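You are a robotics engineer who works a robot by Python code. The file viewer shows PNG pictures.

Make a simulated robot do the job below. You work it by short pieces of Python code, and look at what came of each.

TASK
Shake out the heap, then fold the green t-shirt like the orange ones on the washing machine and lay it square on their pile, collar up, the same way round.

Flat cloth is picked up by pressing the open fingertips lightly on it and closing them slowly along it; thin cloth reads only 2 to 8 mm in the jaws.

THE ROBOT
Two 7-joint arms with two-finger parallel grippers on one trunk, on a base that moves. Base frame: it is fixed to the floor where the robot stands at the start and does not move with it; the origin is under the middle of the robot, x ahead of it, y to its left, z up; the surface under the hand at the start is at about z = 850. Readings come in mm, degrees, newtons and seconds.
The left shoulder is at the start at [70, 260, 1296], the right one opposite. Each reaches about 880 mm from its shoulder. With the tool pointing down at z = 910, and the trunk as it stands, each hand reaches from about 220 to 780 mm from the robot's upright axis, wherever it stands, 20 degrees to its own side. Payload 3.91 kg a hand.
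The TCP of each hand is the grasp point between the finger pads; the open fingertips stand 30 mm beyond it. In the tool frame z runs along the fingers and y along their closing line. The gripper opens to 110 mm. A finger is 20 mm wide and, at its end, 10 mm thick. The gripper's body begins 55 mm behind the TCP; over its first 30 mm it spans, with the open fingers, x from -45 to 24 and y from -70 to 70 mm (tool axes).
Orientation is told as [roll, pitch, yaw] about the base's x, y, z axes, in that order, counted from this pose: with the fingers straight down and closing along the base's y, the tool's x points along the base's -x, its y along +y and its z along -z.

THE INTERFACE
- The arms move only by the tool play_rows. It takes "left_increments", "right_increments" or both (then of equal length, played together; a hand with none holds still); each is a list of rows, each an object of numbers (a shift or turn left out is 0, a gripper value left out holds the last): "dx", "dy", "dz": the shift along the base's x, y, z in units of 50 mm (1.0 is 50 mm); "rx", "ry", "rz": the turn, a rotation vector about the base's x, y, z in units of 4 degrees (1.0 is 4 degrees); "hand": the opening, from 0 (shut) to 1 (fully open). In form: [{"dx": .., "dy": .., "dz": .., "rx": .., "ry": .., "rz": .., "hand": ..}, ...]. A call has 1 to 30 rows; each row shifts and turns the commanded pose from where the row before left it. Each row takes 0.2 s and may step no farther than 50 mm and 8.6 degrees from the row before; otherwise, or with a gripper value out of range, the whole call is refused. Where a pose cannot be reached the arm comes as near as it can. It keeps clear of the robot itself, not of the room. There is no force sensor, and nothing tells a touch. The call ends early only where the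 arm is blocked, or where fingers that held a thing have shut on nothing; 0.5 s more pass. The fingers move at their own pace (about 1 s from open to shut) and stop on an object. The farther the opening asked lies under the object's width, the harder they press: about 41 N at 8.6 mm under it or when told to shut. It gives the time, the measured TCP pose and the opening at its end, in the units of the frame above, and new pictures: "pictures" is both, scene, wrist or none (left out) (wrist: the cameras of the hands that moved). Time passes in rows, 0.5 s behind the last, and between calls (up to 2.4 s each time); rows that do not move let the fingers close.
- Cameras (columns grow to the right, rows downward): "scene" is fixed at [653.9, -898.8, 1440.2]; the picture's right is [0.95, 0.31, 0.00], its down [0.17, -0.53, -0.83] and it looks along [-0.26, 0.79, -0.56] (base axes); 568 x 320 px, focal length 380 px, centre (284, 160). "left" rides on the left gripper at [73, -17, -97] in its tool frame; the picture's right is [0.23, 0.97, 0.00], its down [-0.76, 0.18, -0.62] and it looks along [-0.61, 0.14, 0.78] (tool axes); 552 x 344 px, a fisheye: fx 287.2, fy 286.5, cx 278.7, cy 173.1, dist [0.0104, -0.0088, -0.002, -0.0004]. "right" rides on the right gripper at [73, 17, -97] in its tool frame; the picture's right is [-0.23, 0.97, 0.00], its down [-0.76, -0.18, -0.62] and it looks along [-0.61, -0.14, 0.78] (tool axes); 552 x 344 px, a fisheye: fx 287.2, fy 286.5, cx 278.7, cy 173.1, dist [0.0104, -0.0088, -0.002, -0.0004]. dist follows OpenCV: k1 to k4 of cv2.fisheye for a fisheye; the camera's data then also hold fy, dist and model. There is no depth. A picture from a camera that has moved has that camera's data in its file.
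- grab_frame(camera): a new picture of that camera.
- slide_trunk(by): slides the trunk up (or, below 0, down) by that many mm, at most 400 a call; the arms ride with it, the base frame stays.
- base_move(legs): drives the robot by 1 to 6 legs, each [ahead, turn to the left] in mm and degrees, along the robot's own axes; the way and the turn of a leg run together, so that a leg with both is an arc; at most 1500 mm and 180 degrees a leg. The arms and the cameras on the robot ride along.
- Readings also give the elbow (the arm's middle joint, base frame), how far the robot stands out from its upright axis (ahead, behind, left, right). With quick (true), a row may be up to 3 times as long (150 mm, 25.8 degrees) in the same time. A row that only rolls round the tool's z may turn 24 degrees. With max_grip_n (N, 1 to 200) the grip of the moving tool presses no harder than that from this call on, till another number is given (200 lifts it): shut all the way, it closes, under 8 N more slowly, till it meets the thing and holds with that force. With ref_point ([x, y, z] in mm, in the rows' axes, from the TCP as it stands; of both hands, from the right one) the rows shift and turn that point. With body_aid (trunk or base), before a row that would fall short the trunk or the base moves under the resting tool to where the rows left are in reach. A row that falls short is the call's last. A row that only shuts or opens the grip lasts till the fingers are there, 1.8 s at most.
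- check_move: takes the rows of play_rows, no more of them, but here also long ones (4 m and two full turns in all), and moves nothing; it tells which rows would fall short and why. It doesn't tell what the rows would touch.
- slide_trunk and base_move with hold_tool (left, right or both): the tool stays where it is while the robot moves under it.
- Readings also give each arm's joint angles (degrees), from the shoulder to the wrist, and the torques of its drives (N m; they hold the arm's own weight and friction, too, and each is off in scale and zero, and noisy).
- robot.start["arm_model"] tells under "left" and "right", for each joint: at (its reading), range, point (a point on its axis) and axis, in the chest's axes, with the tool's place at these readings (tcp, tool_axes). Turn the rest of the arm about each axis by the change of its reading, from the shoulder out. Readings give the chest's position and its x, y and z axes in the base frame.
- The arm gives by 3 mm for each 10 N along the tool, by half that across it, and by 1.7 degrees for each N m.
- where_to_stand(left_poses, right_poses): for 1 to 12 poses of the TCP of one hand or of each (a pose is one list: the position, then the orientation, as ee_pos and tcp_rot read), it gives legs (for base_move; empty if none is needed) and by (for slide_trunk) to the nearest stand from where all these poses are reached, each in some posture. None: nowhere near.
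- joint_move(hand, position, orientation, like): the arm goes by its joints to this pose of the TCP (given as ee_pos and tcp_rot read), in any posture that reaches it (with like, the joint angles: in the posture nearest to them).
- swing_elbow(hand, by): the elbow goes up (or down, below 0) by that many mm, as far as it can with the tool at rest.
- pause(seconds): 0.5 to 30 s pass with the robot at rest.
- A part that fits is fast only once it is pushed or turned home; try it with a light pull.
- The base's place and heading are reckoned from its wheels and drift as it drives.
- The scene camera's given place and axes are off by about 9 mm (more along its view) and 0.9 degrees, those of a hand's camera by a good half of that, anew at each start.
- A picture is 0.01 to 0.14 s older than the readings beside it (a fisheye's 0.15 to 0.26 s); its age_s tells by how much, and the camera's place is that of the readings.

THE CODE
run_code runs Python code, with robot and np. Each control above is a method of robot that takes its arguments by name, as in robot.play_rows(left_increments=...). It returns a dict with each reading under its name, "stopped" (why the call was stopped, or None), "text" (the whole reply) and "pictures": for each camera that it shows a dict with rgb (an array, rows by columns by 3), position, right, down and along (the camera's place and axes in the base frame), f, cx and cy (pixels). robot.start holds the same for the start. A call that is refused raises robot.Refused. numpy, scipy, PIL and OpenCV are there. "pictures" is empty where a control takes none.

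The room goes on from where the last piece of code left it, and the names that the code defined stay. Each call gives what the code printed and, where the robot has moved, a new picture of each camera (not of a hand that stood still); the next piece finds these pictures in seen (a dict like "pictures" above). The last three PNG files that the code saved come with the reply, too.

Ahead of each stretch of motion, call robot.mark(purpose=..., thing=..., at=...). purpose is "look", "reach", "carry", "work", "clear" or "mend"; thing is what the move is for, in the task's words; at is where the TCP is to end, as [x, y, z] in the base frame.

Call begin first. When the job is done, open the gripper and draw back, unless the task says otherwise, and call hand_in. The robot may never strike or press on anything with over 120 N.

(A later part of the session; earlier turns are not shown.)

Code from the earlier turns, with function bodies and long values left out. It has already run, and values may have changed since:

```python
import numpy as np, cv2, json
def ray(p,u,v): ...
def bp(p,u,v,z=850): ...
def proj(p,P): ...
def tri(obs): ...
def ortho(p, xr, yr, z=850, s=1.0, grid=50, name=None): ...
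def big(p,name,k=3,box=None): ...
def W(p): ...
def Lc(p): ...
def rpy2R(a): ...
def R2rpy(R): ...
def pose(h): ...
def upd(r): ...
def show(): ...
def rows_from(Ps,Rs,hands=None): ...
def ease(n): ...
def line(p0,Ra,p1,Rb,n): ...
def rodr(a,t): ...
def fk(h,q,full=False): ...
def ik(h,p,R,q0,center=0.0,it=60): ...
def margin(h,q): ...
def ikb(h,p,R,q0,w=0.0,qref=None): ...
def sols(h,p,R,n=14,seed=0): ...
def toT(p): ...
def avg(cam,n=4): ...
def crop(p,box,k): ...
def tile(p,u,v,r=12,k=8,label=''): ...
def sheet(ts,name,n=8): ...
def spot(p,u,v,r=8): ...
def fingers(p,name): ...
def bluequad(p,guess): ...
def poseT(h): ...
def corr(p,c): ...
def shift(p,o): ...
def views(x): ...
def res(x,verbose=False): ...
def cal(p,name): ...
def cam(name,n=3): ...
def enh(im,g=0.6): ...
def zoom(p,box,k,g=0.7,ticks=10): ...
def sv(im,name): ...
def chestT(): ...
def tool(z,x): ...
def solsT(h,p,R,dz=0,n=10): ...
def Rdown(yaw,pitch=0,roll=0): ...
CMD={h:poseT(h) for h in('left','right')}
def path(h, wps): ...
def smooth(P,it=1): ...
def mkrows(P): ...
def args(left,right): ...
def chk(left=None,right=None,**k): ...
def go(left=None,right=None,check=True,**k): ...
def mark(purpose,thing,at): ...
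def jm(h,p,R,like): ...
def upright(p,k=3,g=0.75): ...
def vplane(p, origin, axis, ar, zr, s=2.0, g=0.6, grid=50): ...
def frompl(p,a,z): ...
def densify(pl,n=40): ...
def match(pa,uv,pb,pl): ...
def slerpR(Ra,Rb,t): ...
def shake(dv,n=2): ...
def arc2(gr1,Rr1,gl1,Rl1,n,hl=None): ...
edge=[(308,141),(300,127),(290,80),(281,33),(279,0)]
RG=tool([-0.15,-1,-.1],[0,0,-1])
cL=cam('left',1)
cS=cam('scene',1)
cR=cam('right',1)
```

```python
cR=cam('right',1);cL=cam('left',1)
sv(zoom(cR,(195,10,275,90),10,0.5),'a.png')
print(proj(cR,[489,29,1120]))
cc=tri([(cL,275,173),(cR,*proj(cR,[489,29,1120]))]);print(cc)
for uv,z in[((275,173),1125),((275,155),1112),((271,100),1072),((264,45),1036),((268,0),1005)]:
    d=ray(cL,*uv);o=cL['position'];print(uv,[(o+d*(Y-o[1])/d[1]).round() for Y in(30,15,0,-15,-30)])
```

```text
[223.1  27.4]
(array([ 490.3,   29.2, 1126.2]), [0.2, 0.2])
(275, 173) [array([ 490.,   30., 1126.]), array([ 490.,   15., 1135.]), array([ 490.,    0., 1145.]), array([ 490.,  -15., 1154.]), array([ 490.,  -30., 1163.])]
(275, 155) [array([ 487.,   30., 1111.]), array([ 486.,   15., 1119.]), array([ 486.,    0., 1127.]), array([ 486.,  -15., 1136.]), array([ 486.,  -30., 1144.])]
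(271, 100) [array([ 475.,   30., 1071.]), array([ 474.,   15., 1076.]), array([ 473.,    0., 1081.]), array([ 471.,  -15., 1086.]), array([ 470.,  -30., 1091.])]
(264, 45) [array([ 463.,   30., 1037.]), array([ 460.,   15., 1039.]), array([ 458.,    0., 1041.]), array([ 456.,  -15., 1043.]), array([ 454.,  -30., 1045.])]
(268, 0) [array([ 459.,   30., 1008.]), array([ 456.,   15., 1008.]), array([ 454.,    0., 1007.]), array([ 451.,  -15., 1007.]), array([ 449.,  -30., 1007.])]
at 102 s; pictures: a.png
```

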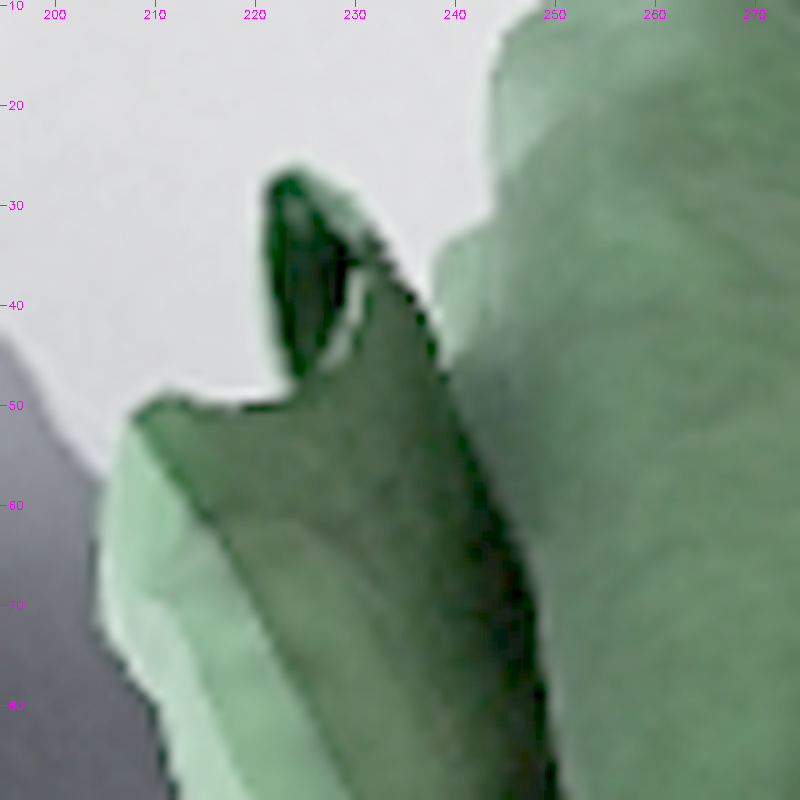

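```python
RG=tool([-0.25,-1,-.05],[0,0,-1]);tip=np.array([480,-8,1108.]);Ga=tip-RG[:,2]*30
Pa=path('left',[(Ga-RG[:,2]*40,RG,2,0.23),(Ga-RG[:,2]*15,RG,1),(Ga,RG,1),(None,None,1)])
go(left=Pa)
cL=cam('left',1);cR=cam('right',1)
sv(np.hstack([zoom(cR,(160,0,300,130),6,0.55),zoom(cL,(220,30,380,160),6,0.55)]),'a.png')
```

```text
left at [ 487.1   19.1 1109.8] err [-0.1 -2.   0.3] rot 0.3 gap 25.2 q [ 63.  27. -98.  80.  -6.  48.  54.]
at 104 s; pictures: scene, left, a.png
```

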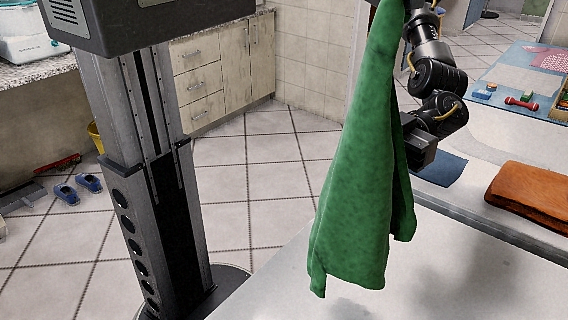

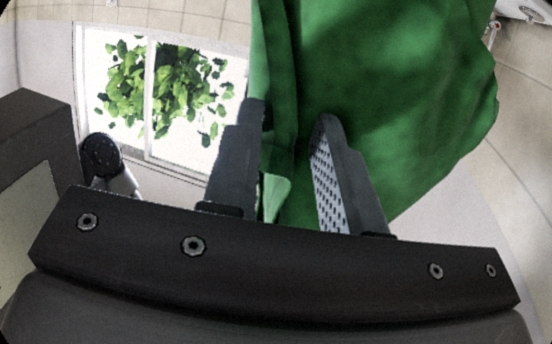

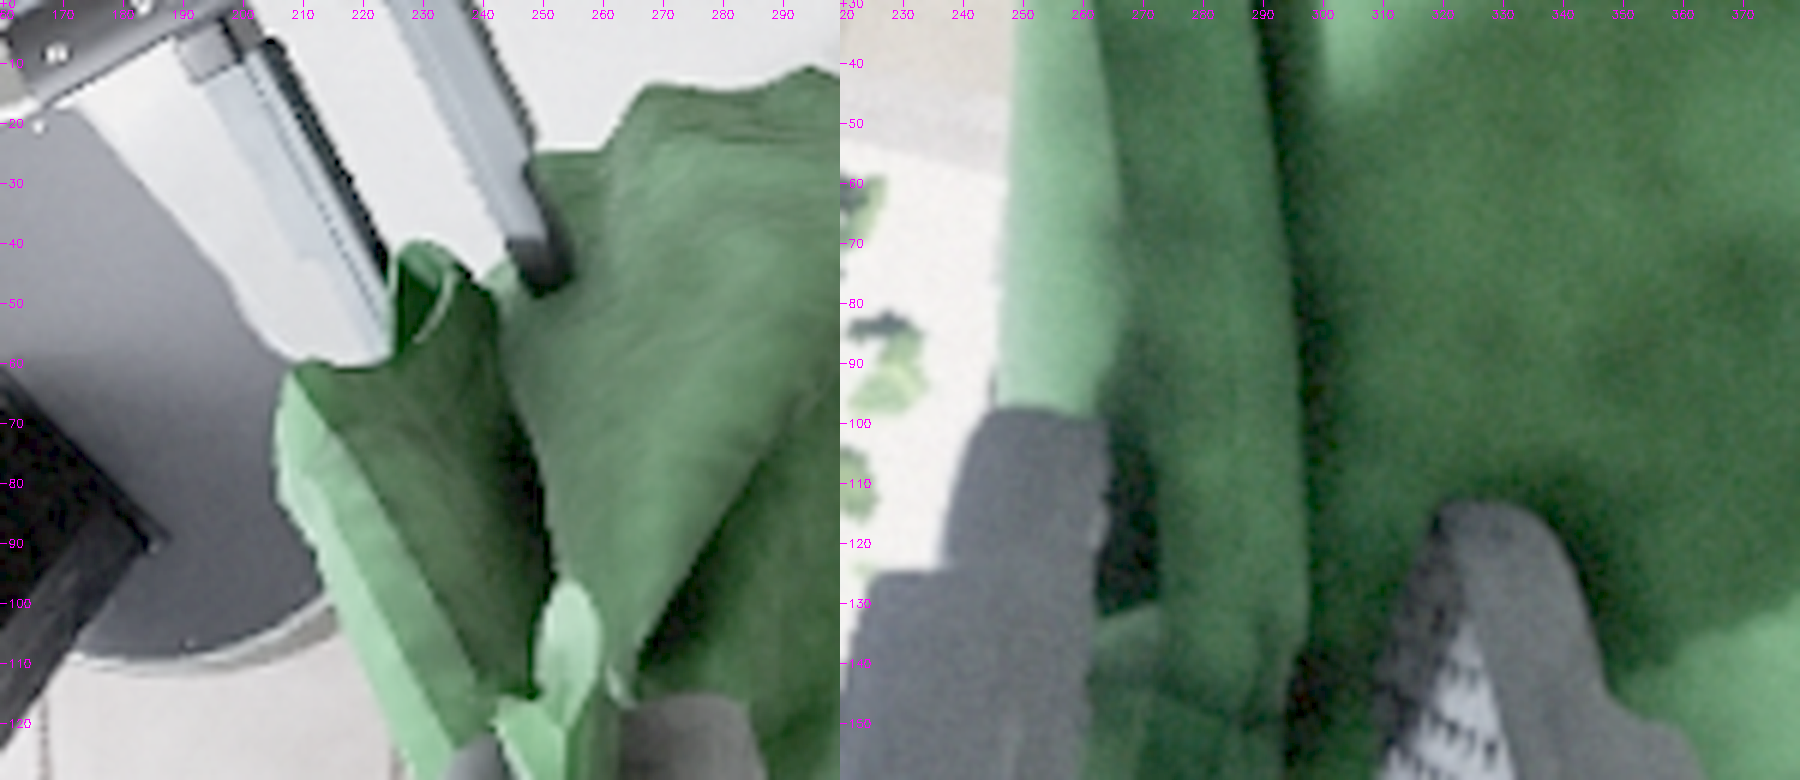

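```python
Gb=CMD['left'][0]+[-50,-4,4];RG2=tool([-0.1,-1,-.05],[0,0,-1]);Gb=Gb+(RG[:,2]-RG2[:,2])*30
go(left=path('left',[(Gb,RG2,7,0.16)]),right=path('right',[(None,Rdown(232),7)]))
upd(robot.pause(seconds=0.5))
cL=cam('left',1);cR=cam('right',1)
sv(np.hstack([zoom(cR,(160,0,300,130),6,0.55),zoom(cL,(220,30,380,160),6,0.55)]),'a.png')
```

```text
left at [ 433.2   16.  1113.8] err [ 0.2 -1.8  0.3] rot 0.2 gap 17.3 q [ 58.  34. -98.  99.  -0.  30.  53.]
right at [ 524.   -20.2 1374.1] err [-1.  -0.2 -0.9] rot 0.2 gap 4.3 q [ 138.   -1. -129.   88.  -51.   49.  -50.]
at 108 s; pictures: scene, right, left, a.png
```

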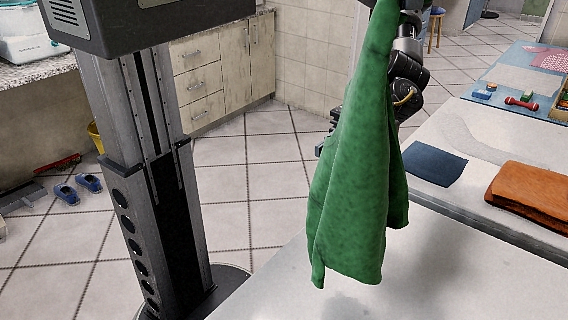

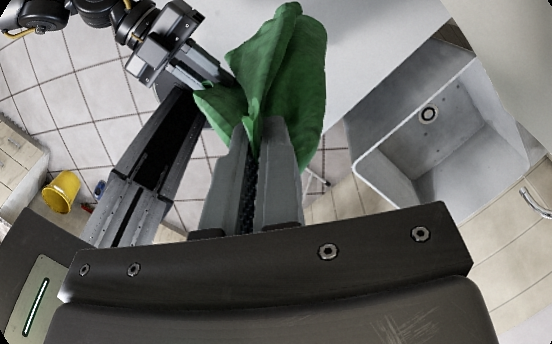

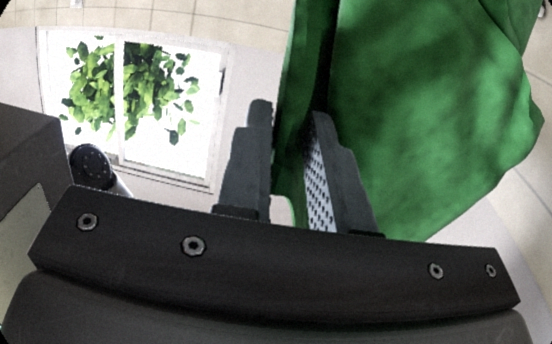

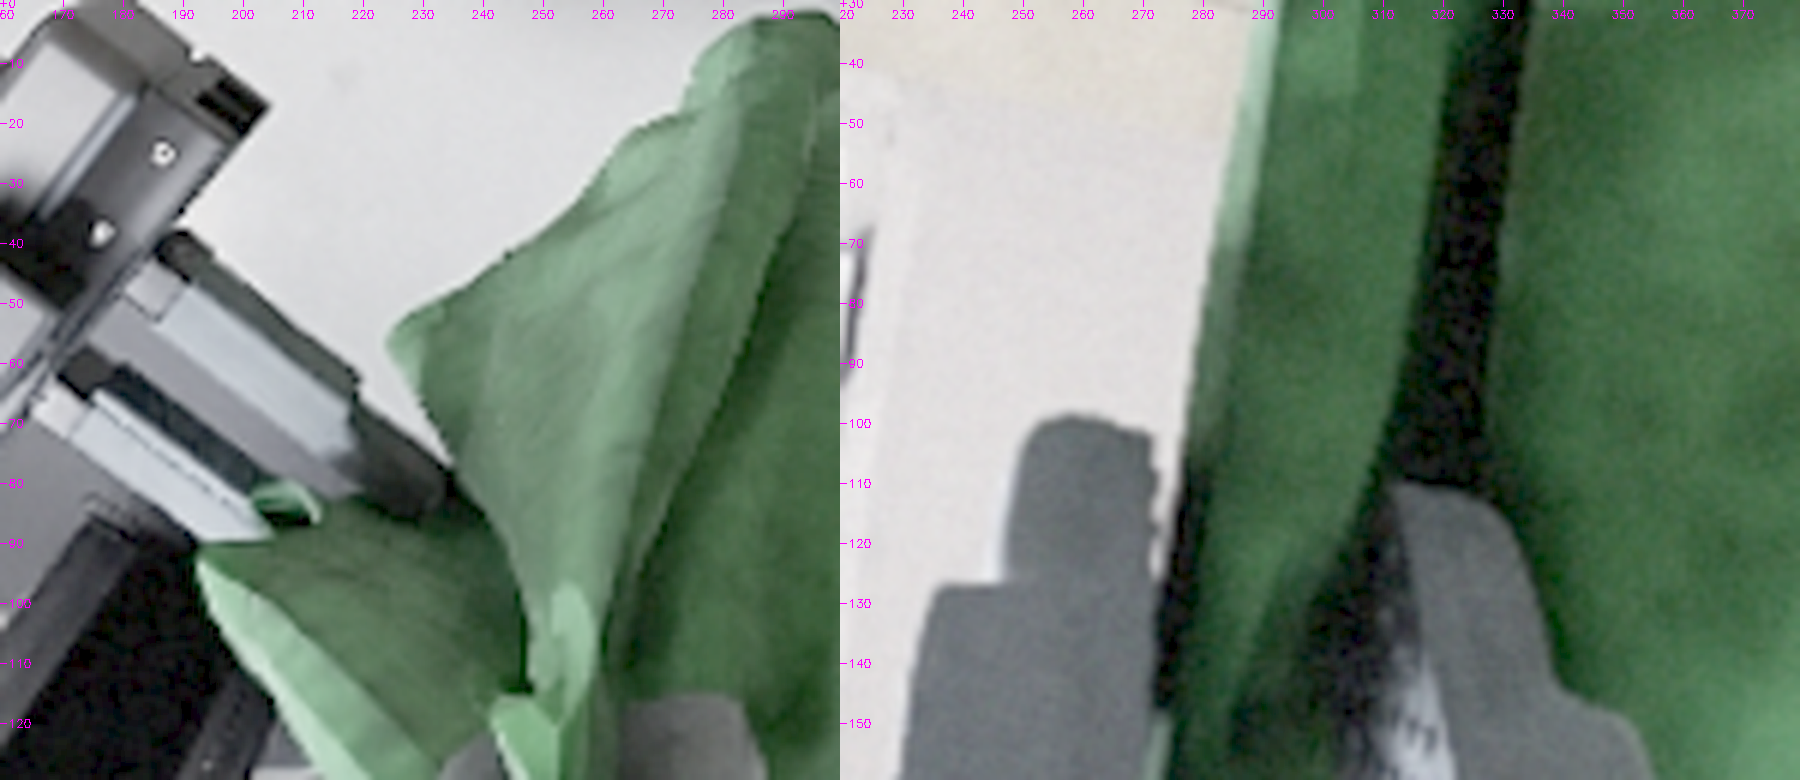

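```python
cL=cam('left',3);cR=cam('right',2);cS=cam('scene',2)
for uv in[(290,100),(300,70),(305,40),(310,5),(331,60),(335,5)]:
    d=ray(cL,*uv);o=cL['position'];print(uv,[(o+d*(Y-o[1])/d[1]).round() for Y in(0,-15,-30,-45,-60)])
sv(np.hstack([zoom(cL,(240,0,380,160),6,0.42),ortho(dict(cR,rgb=enh(cR['rgb'],0.5)),(380,572),(-100,60),z=1114,s=5,grid=10)]),'a.png')
sv(zoom(cS,(290,100,420,300),5,0.55),'b.png')
```

```text
(290, 100) [array([ 427.,    0., 1096.]), array([ 428.,  -15., 1101.]), array([ 429.,  -30., 1107.]), array([ 429.,  -45., 1112.]), array([ 430.,  -60., 1118.])]
(300, 70) [array([ 428.,    0., 1082.]), array([ 429.,  -15., 1086.]), array([ 430.,  -30., 1090.]), array([ 430.,  -45., 1093.]), array([ 431.,  -60., 1097.])]
(305, 40) [array([ 427.,    0., 1070.]), array([ 428.,  -15., 1072.]), array([ 428.,  -30., 1074.]), array([ 429.,  -45., 1076.]), array([ 429.,  -60., 1078.])]
(310, 5) [array([ 425.,    0., 1057.]), array([ 426.,  -15., 1057.]), array([ 426.,  -30., 1057.]), array([ 427.,  -45., 1057.]), array([ 427.,  -60., 1057.])]
(331, 60) [array([ 439.,    0., 1075.]), array([ 441.,  -15., 1078.]), array([ 443.,  -30., 1081.]), array([ 445.,  -45., 1083.]), array([ 447.,  -60., 1086.])]
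(335, 5) [array([ 434.,    0., 1054.]), array([ 436.,  -15., 1054.]), array([ 437.,  -30., 1054.]), array([ 439.,  -45., 1054.]), array([ 440.,  -60., 1053.])]
at 108 s; pictures: a.png, b.png
```

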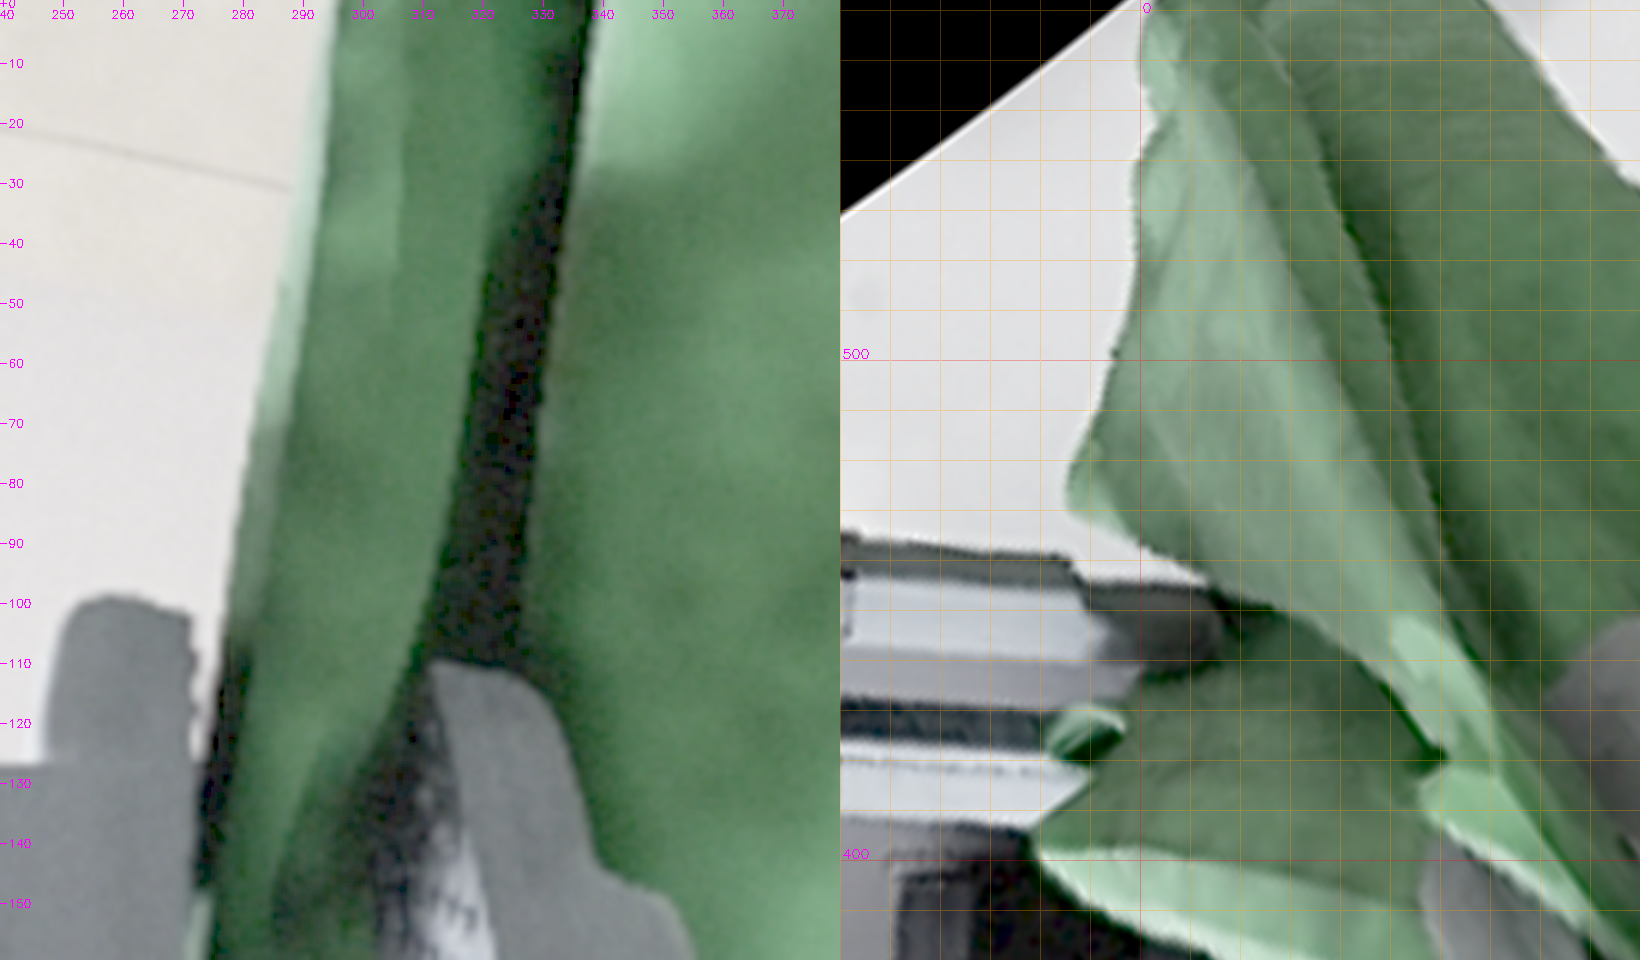

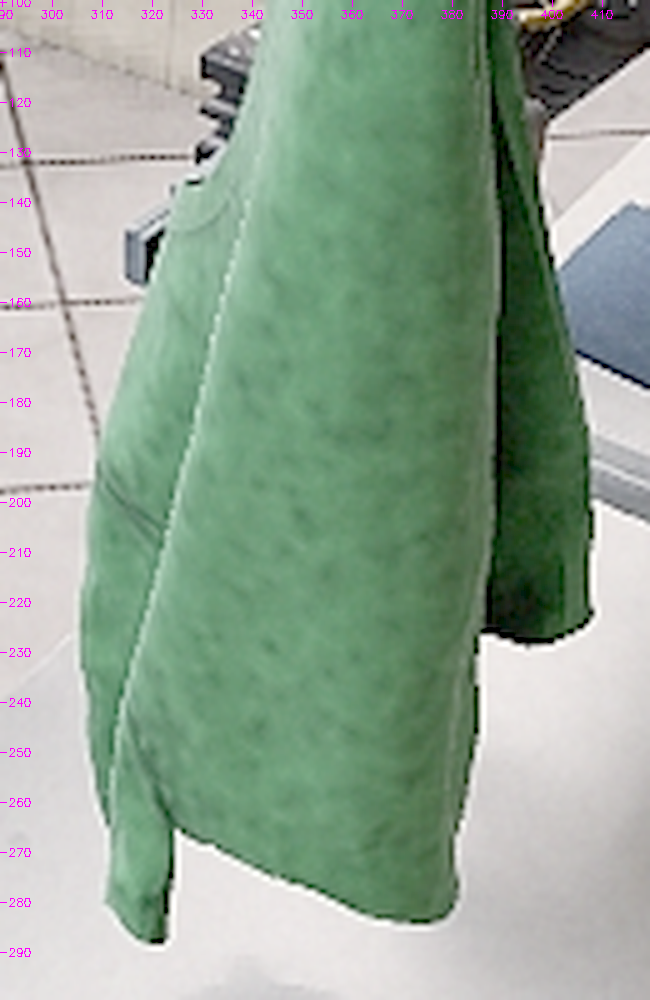

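```python
for uv in[(324,137),(322,150),(316,170),(310,193),(306,222),(311,278)]:
    d=ray(cS,*uv);o=cS['position'];print(uv,[(o+d*(Xp-o[0])/d[0]).round() for Xp in(419,424,429)])
```

```text
(324, 137) [array([ 419.,    2., 1131.]), array([ 424.,   -6., 1137.]), array([ 429.,  -14., 1143.])]
(322, 150) [array([ 419.,   -1., 1109.]), array([ 424.,   -9., 1115.]), array([ 429.,  -18., 1121.])]
(316, 170) [array([ 419.,  -15., 1078.]), array([ 424.,  -24., 1085.]), array([ 429.,  -32., 1091.])]
(310, 193) [array([ 419.,  -30., 1039.]), array([ 424.,  -38., 1047.]), array([ 429.,  -45., 1055.])]
(306, 222) [array([419., -38., 981.]), array([424., -46., 989.]), array([429., -53., 998.])]
(311, 278) [array([419., -10., 805.]), array([424., -18., 817.]), array([429., -27., 829.])]
at 108 s; pictures: none, as the robot has not moved
```

```python
def tcp(tip,R): return np.array(tip,float)-R[:,2]*30
RG3=tool([0.0,-1,-.05],[0,0,-1])
Pa=smooth(path('left',[(tcp([422,-28,1082],RG2),RG2,4),(tcp([408,-44,1052],RG3),RG3,4)]))
go(left=Pa)
upd(robot.pause(seconds=0.5))
cL=cam('left',2);cR=cam('right',2);cS=cam('scene',1)
sv(np.hstack([zoom(cL,(230,0,380,170),6,0.42),zoom(cS,(270,110,400,280),6,0.55)]),'a.png');sv(zoom(cR,(160,30,300,150),7,0.5),'b.png')
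```

```text
left at [ 407.7  -15.6 1053.9] err [-0.3 -1.6  0.4] rot 0.2 gap 17.3 q [ 49.  30. -98.  96.   4.  23.  47.]
at 111 s; pictures: scene, left, a.png, b.png
```

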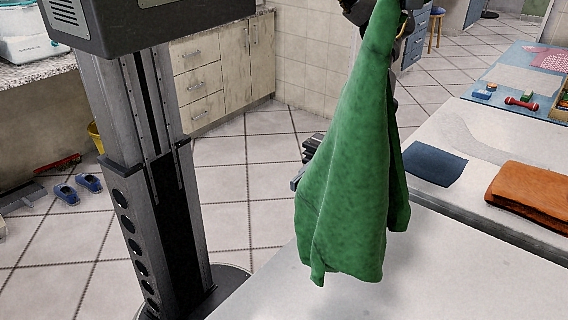

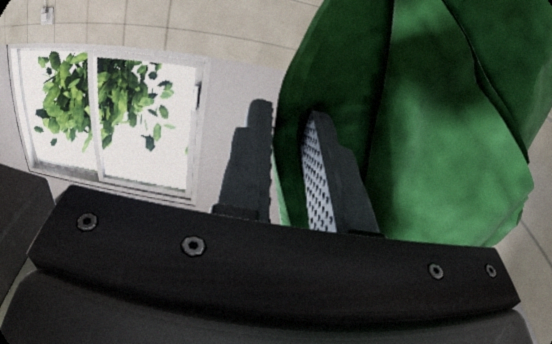

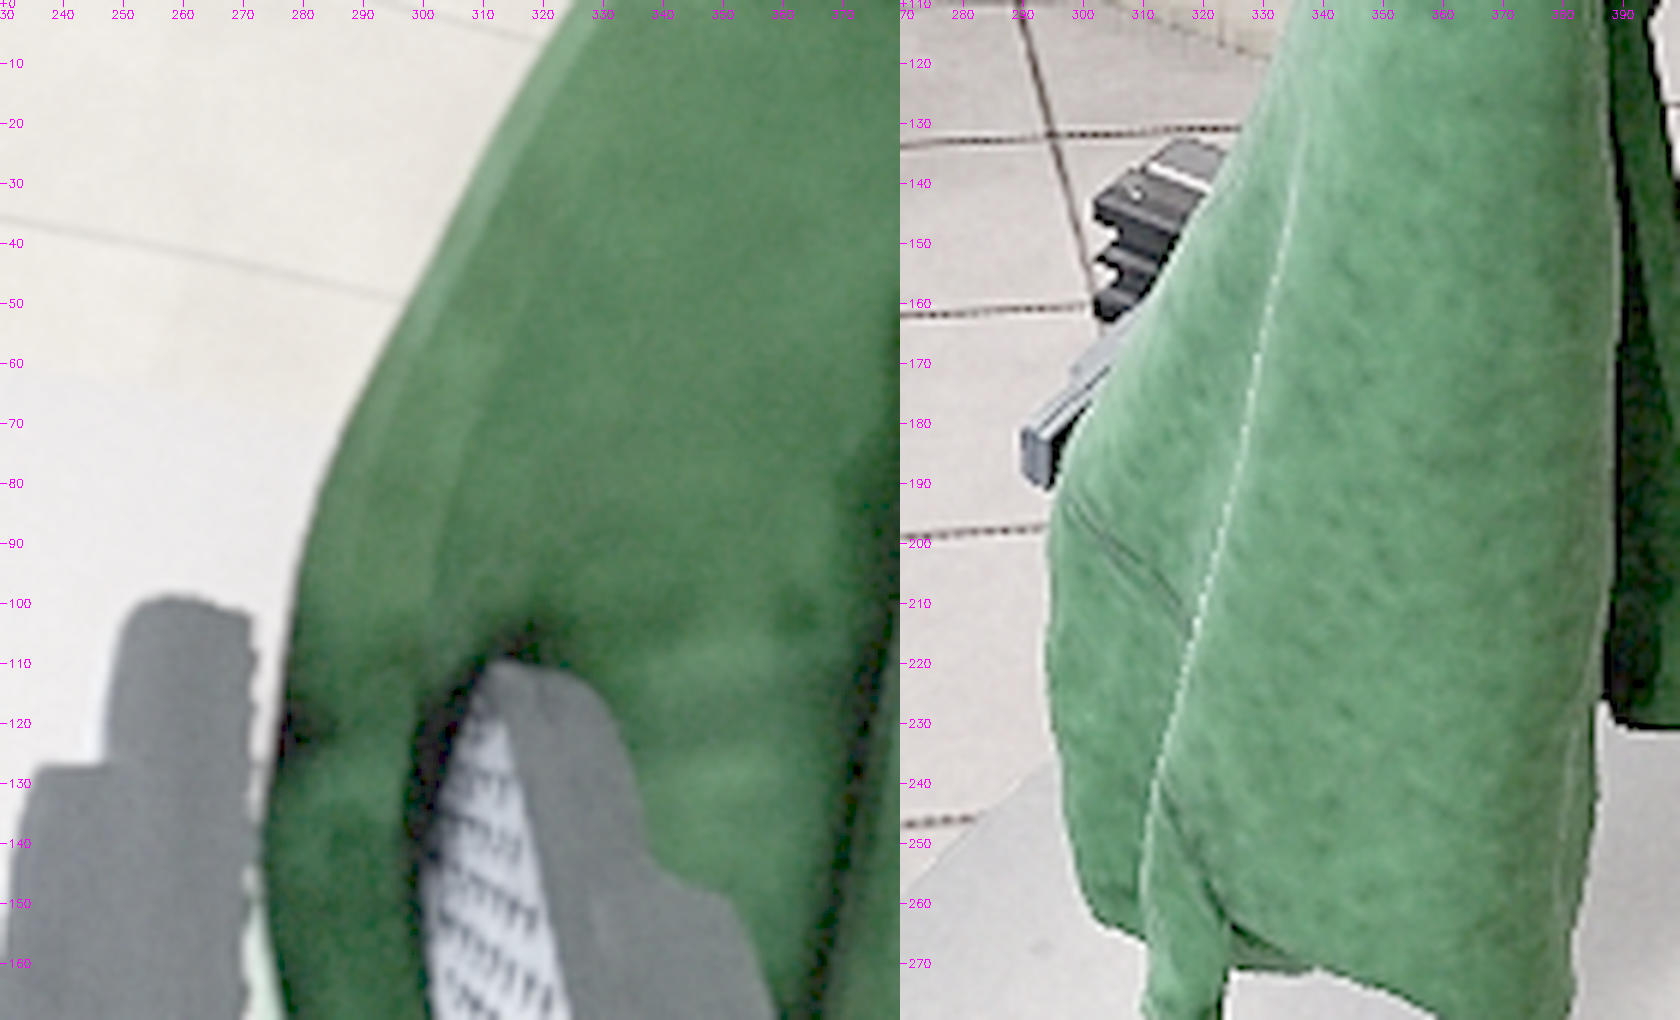

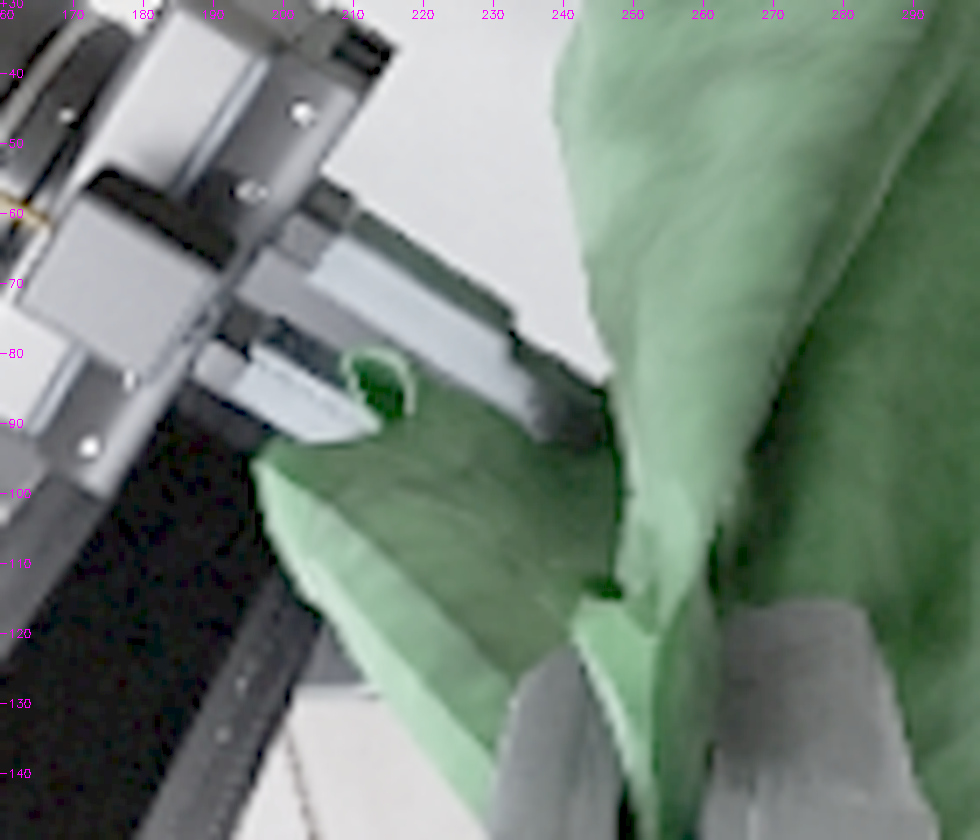

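```python
RG4=tool([0.2,-1,-.05],[0,0,-1])
go(left=path('left',[(tcp([416,-60,1049],RG4),RG4,3)]))
cL=cam('left',2);cS=cam('scene',1)
sv(np.hstack([zoom(cL,(230,0,380,190),5,0.42),zoom(cS,(270,100,400,290),5,0.55)]),'a.png')
```

```text
left at [ 409.7  -32.  1050.6] err [-0.4 -1.3  0.1] rot 0.2 gap 17.3 q [ 43.  29. -96. 100.  10.  10.  44.]
at 113 s; pictures: scene, left, a.png
```

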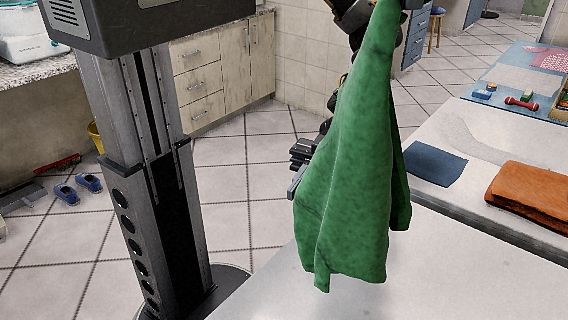

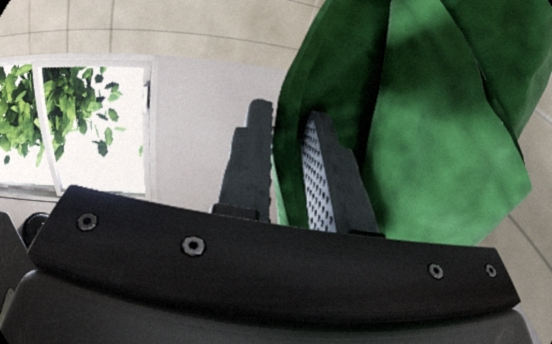

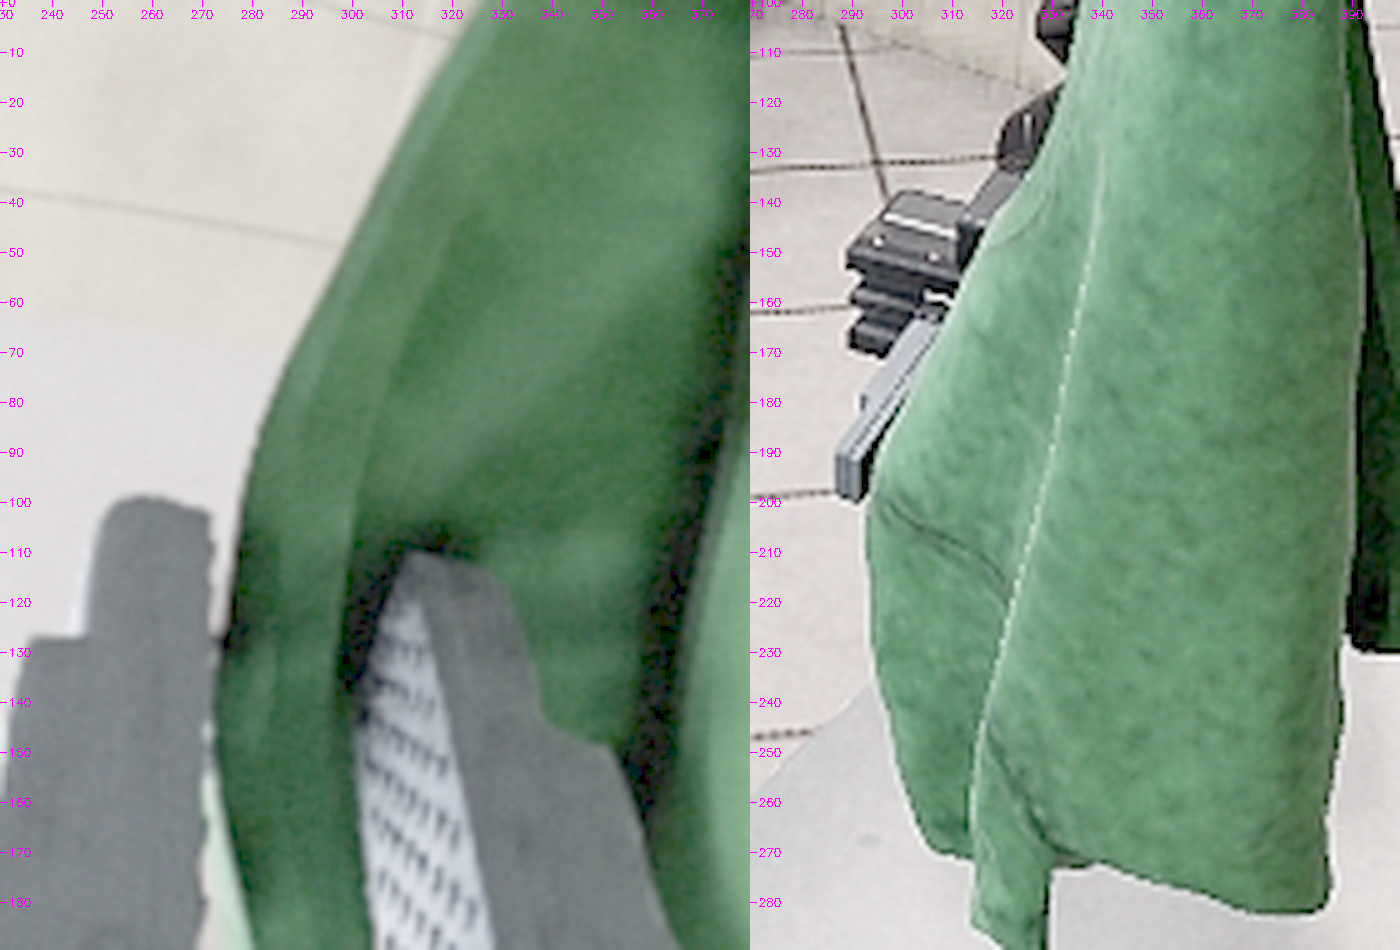

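```python
yd=RG4[:,1]*np.sign(RG4[0,1])
go(left=path('left',[(CMD['left'][0]+yd*5+RG4[:,2]*3,RG4,1,0.0),(None,None,1,0.0),(None,None,1,0.0)]))
cL=cam('left',2);cS=cam('scene',1)
sv(np.hstack([zoom(cL,(230,0,380,190),5,0.42),zoom(cS,(270,100,400,290),5,0.55)]),'a.png')
```

```text
left at [ 415.2  -33.5 1050.4] err [-0.4 -1.   0.1] rot 0.2 gap 2.2 q [ 44.  28. -95.  99.  10.  11.  44.]
at 115 s; pictures: scene, left, a.png
```

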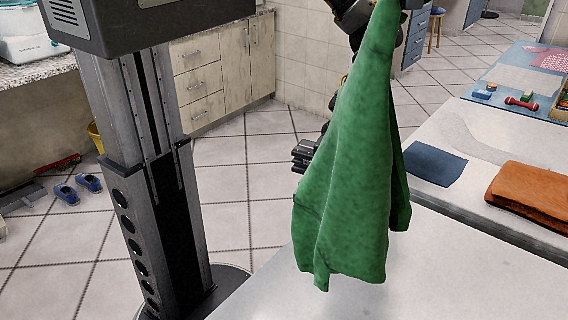

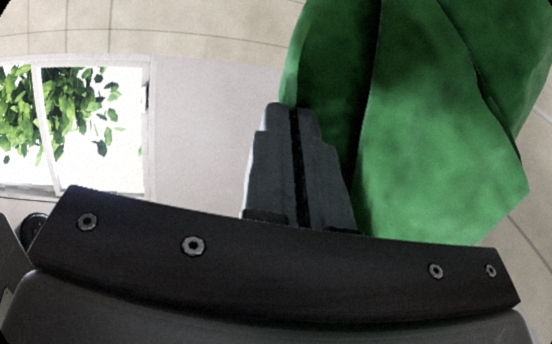

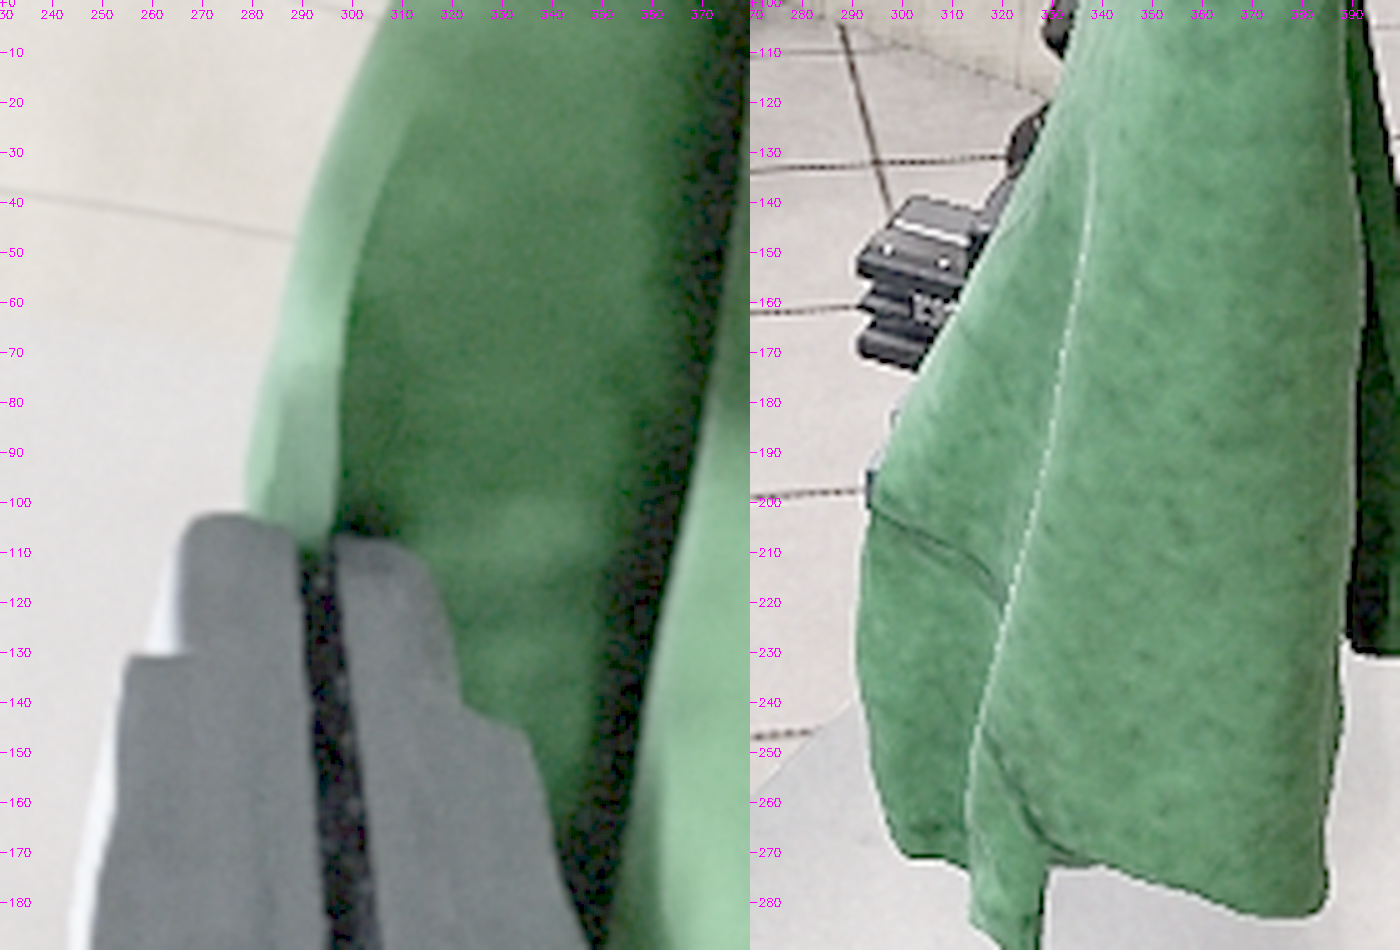

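```python
Pl,Pr=arc2(np.array([510,-178,1272.]),Rdown(90),np.array([510,128,1300.]),Rdown(-90),21)
mark('work','the green t-shirt (spread it between both hands)',Pl[0][-1])
go(left=Pl,right=Pr)
upd(robot.pause(seconds=0.8))
cL=cam('left',1);cR=cam('right',1);cS=cam('scene',1)
sv(zoom(cS,(220,0,520,320),4,0.6,20),'a.png')
```

```text
span 323.2222139674955 307.2783754187723
left at [ 510.   127.2 1322.5] err [ 0.  -0.8  0.5] rot 0.4 gap 2.2 q [ 125.   11. -113.   97.  -71.   32.   82.]
right at [ 508.6 -177.1 1294. ] err [-1.4  0.9  0. ] rot 0.4 gap 4.3 q [ 125.   26. -117.  108.  -70.   26.   80.]
at 121 s; pictures: scene, right, left, a.png
```

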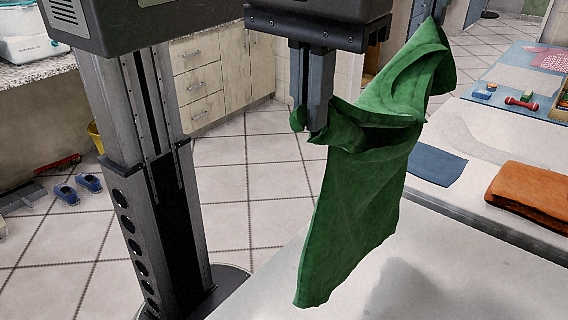

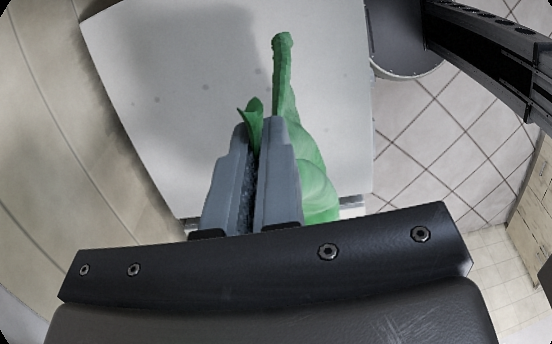

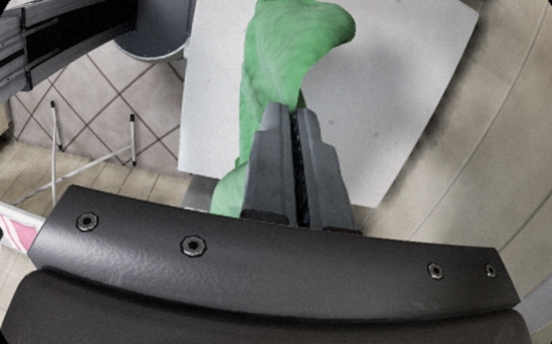

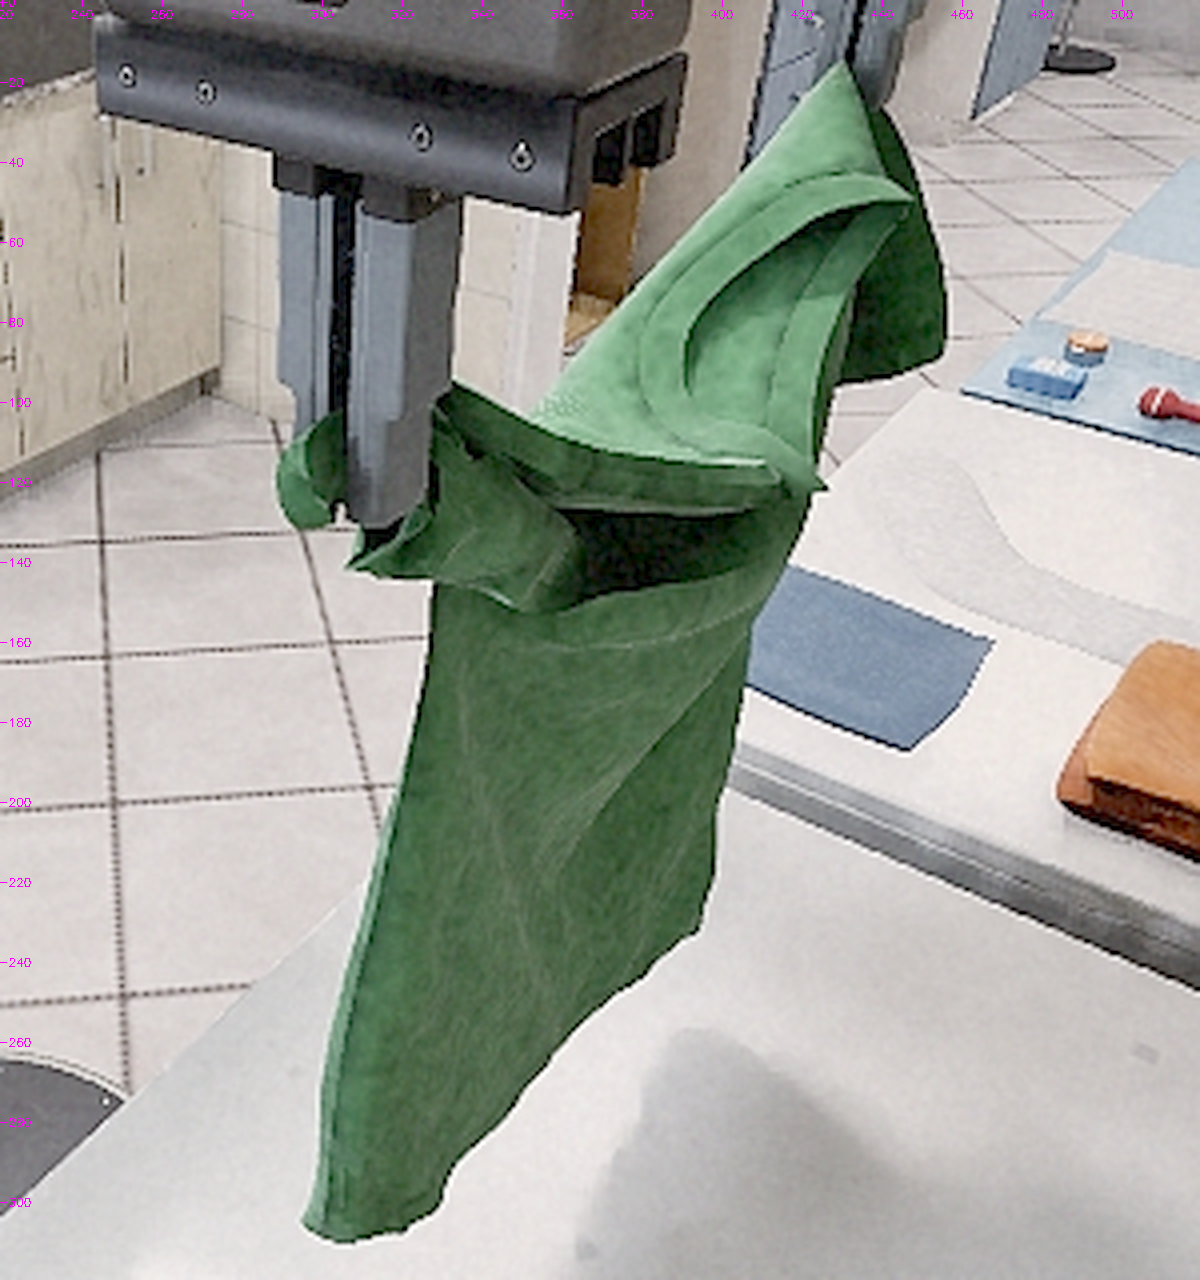

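```python
cL=cam('left',1);cR=cam('right',1);cS=cam('scene',1)
sv(np.hstack([zoom(cS,(280,0,470,320),4,0.55,20),zoom(cR,(200,0,390,320),4,0.6,20)]),'a.png')
print('near hem',tri([(cS,301,308),(cR,282,34)]))
for uv in[(394,232),(350,270),(328,150),(319,195),(404,160),(447,50),(426,121),(455,88),(428,95)]:
    d=ray(cS,*uv);o=cS['position'];print(uv,[(o+d*(Xp-o[0])/d[0]).round() for Xp in(480,495,510,540)])
```

```text
near hem (array([ 499.5, -167.4,  959.2]), [1.8, 1.8])
(394, 232) [array([480., 276., 744.]), array([495., 222., 796.]), array([510., 168., 848.]), array([540.,  61., 952.])]
(350, 270) [array([480.,  35., 831.]), array([495.,  -0., 876.]), array([510., -36., 922.]), array([ 540., -107., 1013.])]
(328, 150) [array([ 480.,  -89., 1178.]), array([ 495., -115., 1197.]), array([ 510., -141., 1217.]), array([ 540., -193., 1256.])]
(319, 195) [array([ 480., -103., 1115.]), array([ 495., -128., 1139.]), array([ 510., -153., 1163.]), array([ 540., -203., 1211.])]
(404, 160) [array([480., 229., 990.]), array([ 495.,  179., 1023.]), array([ 510.,  129., 1057.]), array([ 540.,   29., 1124.])]
(447, 50) [array([ 480.,  353., 1188.]), array([ 495.,  293., 1207.]), array([ 510.,  234., 1225.]), array([ 540.,  115., 1263.])]
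(426, 121) [array([ 480.,  324., 1040.]), array([ 495.,  267., 1070.]), array([ 510.,  210., 1100.]), array([ 540.,   95., 1159.])]
(455, 88) [array([ 480.,  513., 1051.]), array([ 495.,  442., 1080.]), array([ 510.,  371., 1109.]), array([ 540.,  228., 1167.])]
(428, 95) [array([ 480.,  293., 1113.]), array([ 495.,  239., 1137.]), array([ 510.,  184., 1161.]), array([ 540.,   74., 1210.])]
at 122 s; pictures: a.png
```

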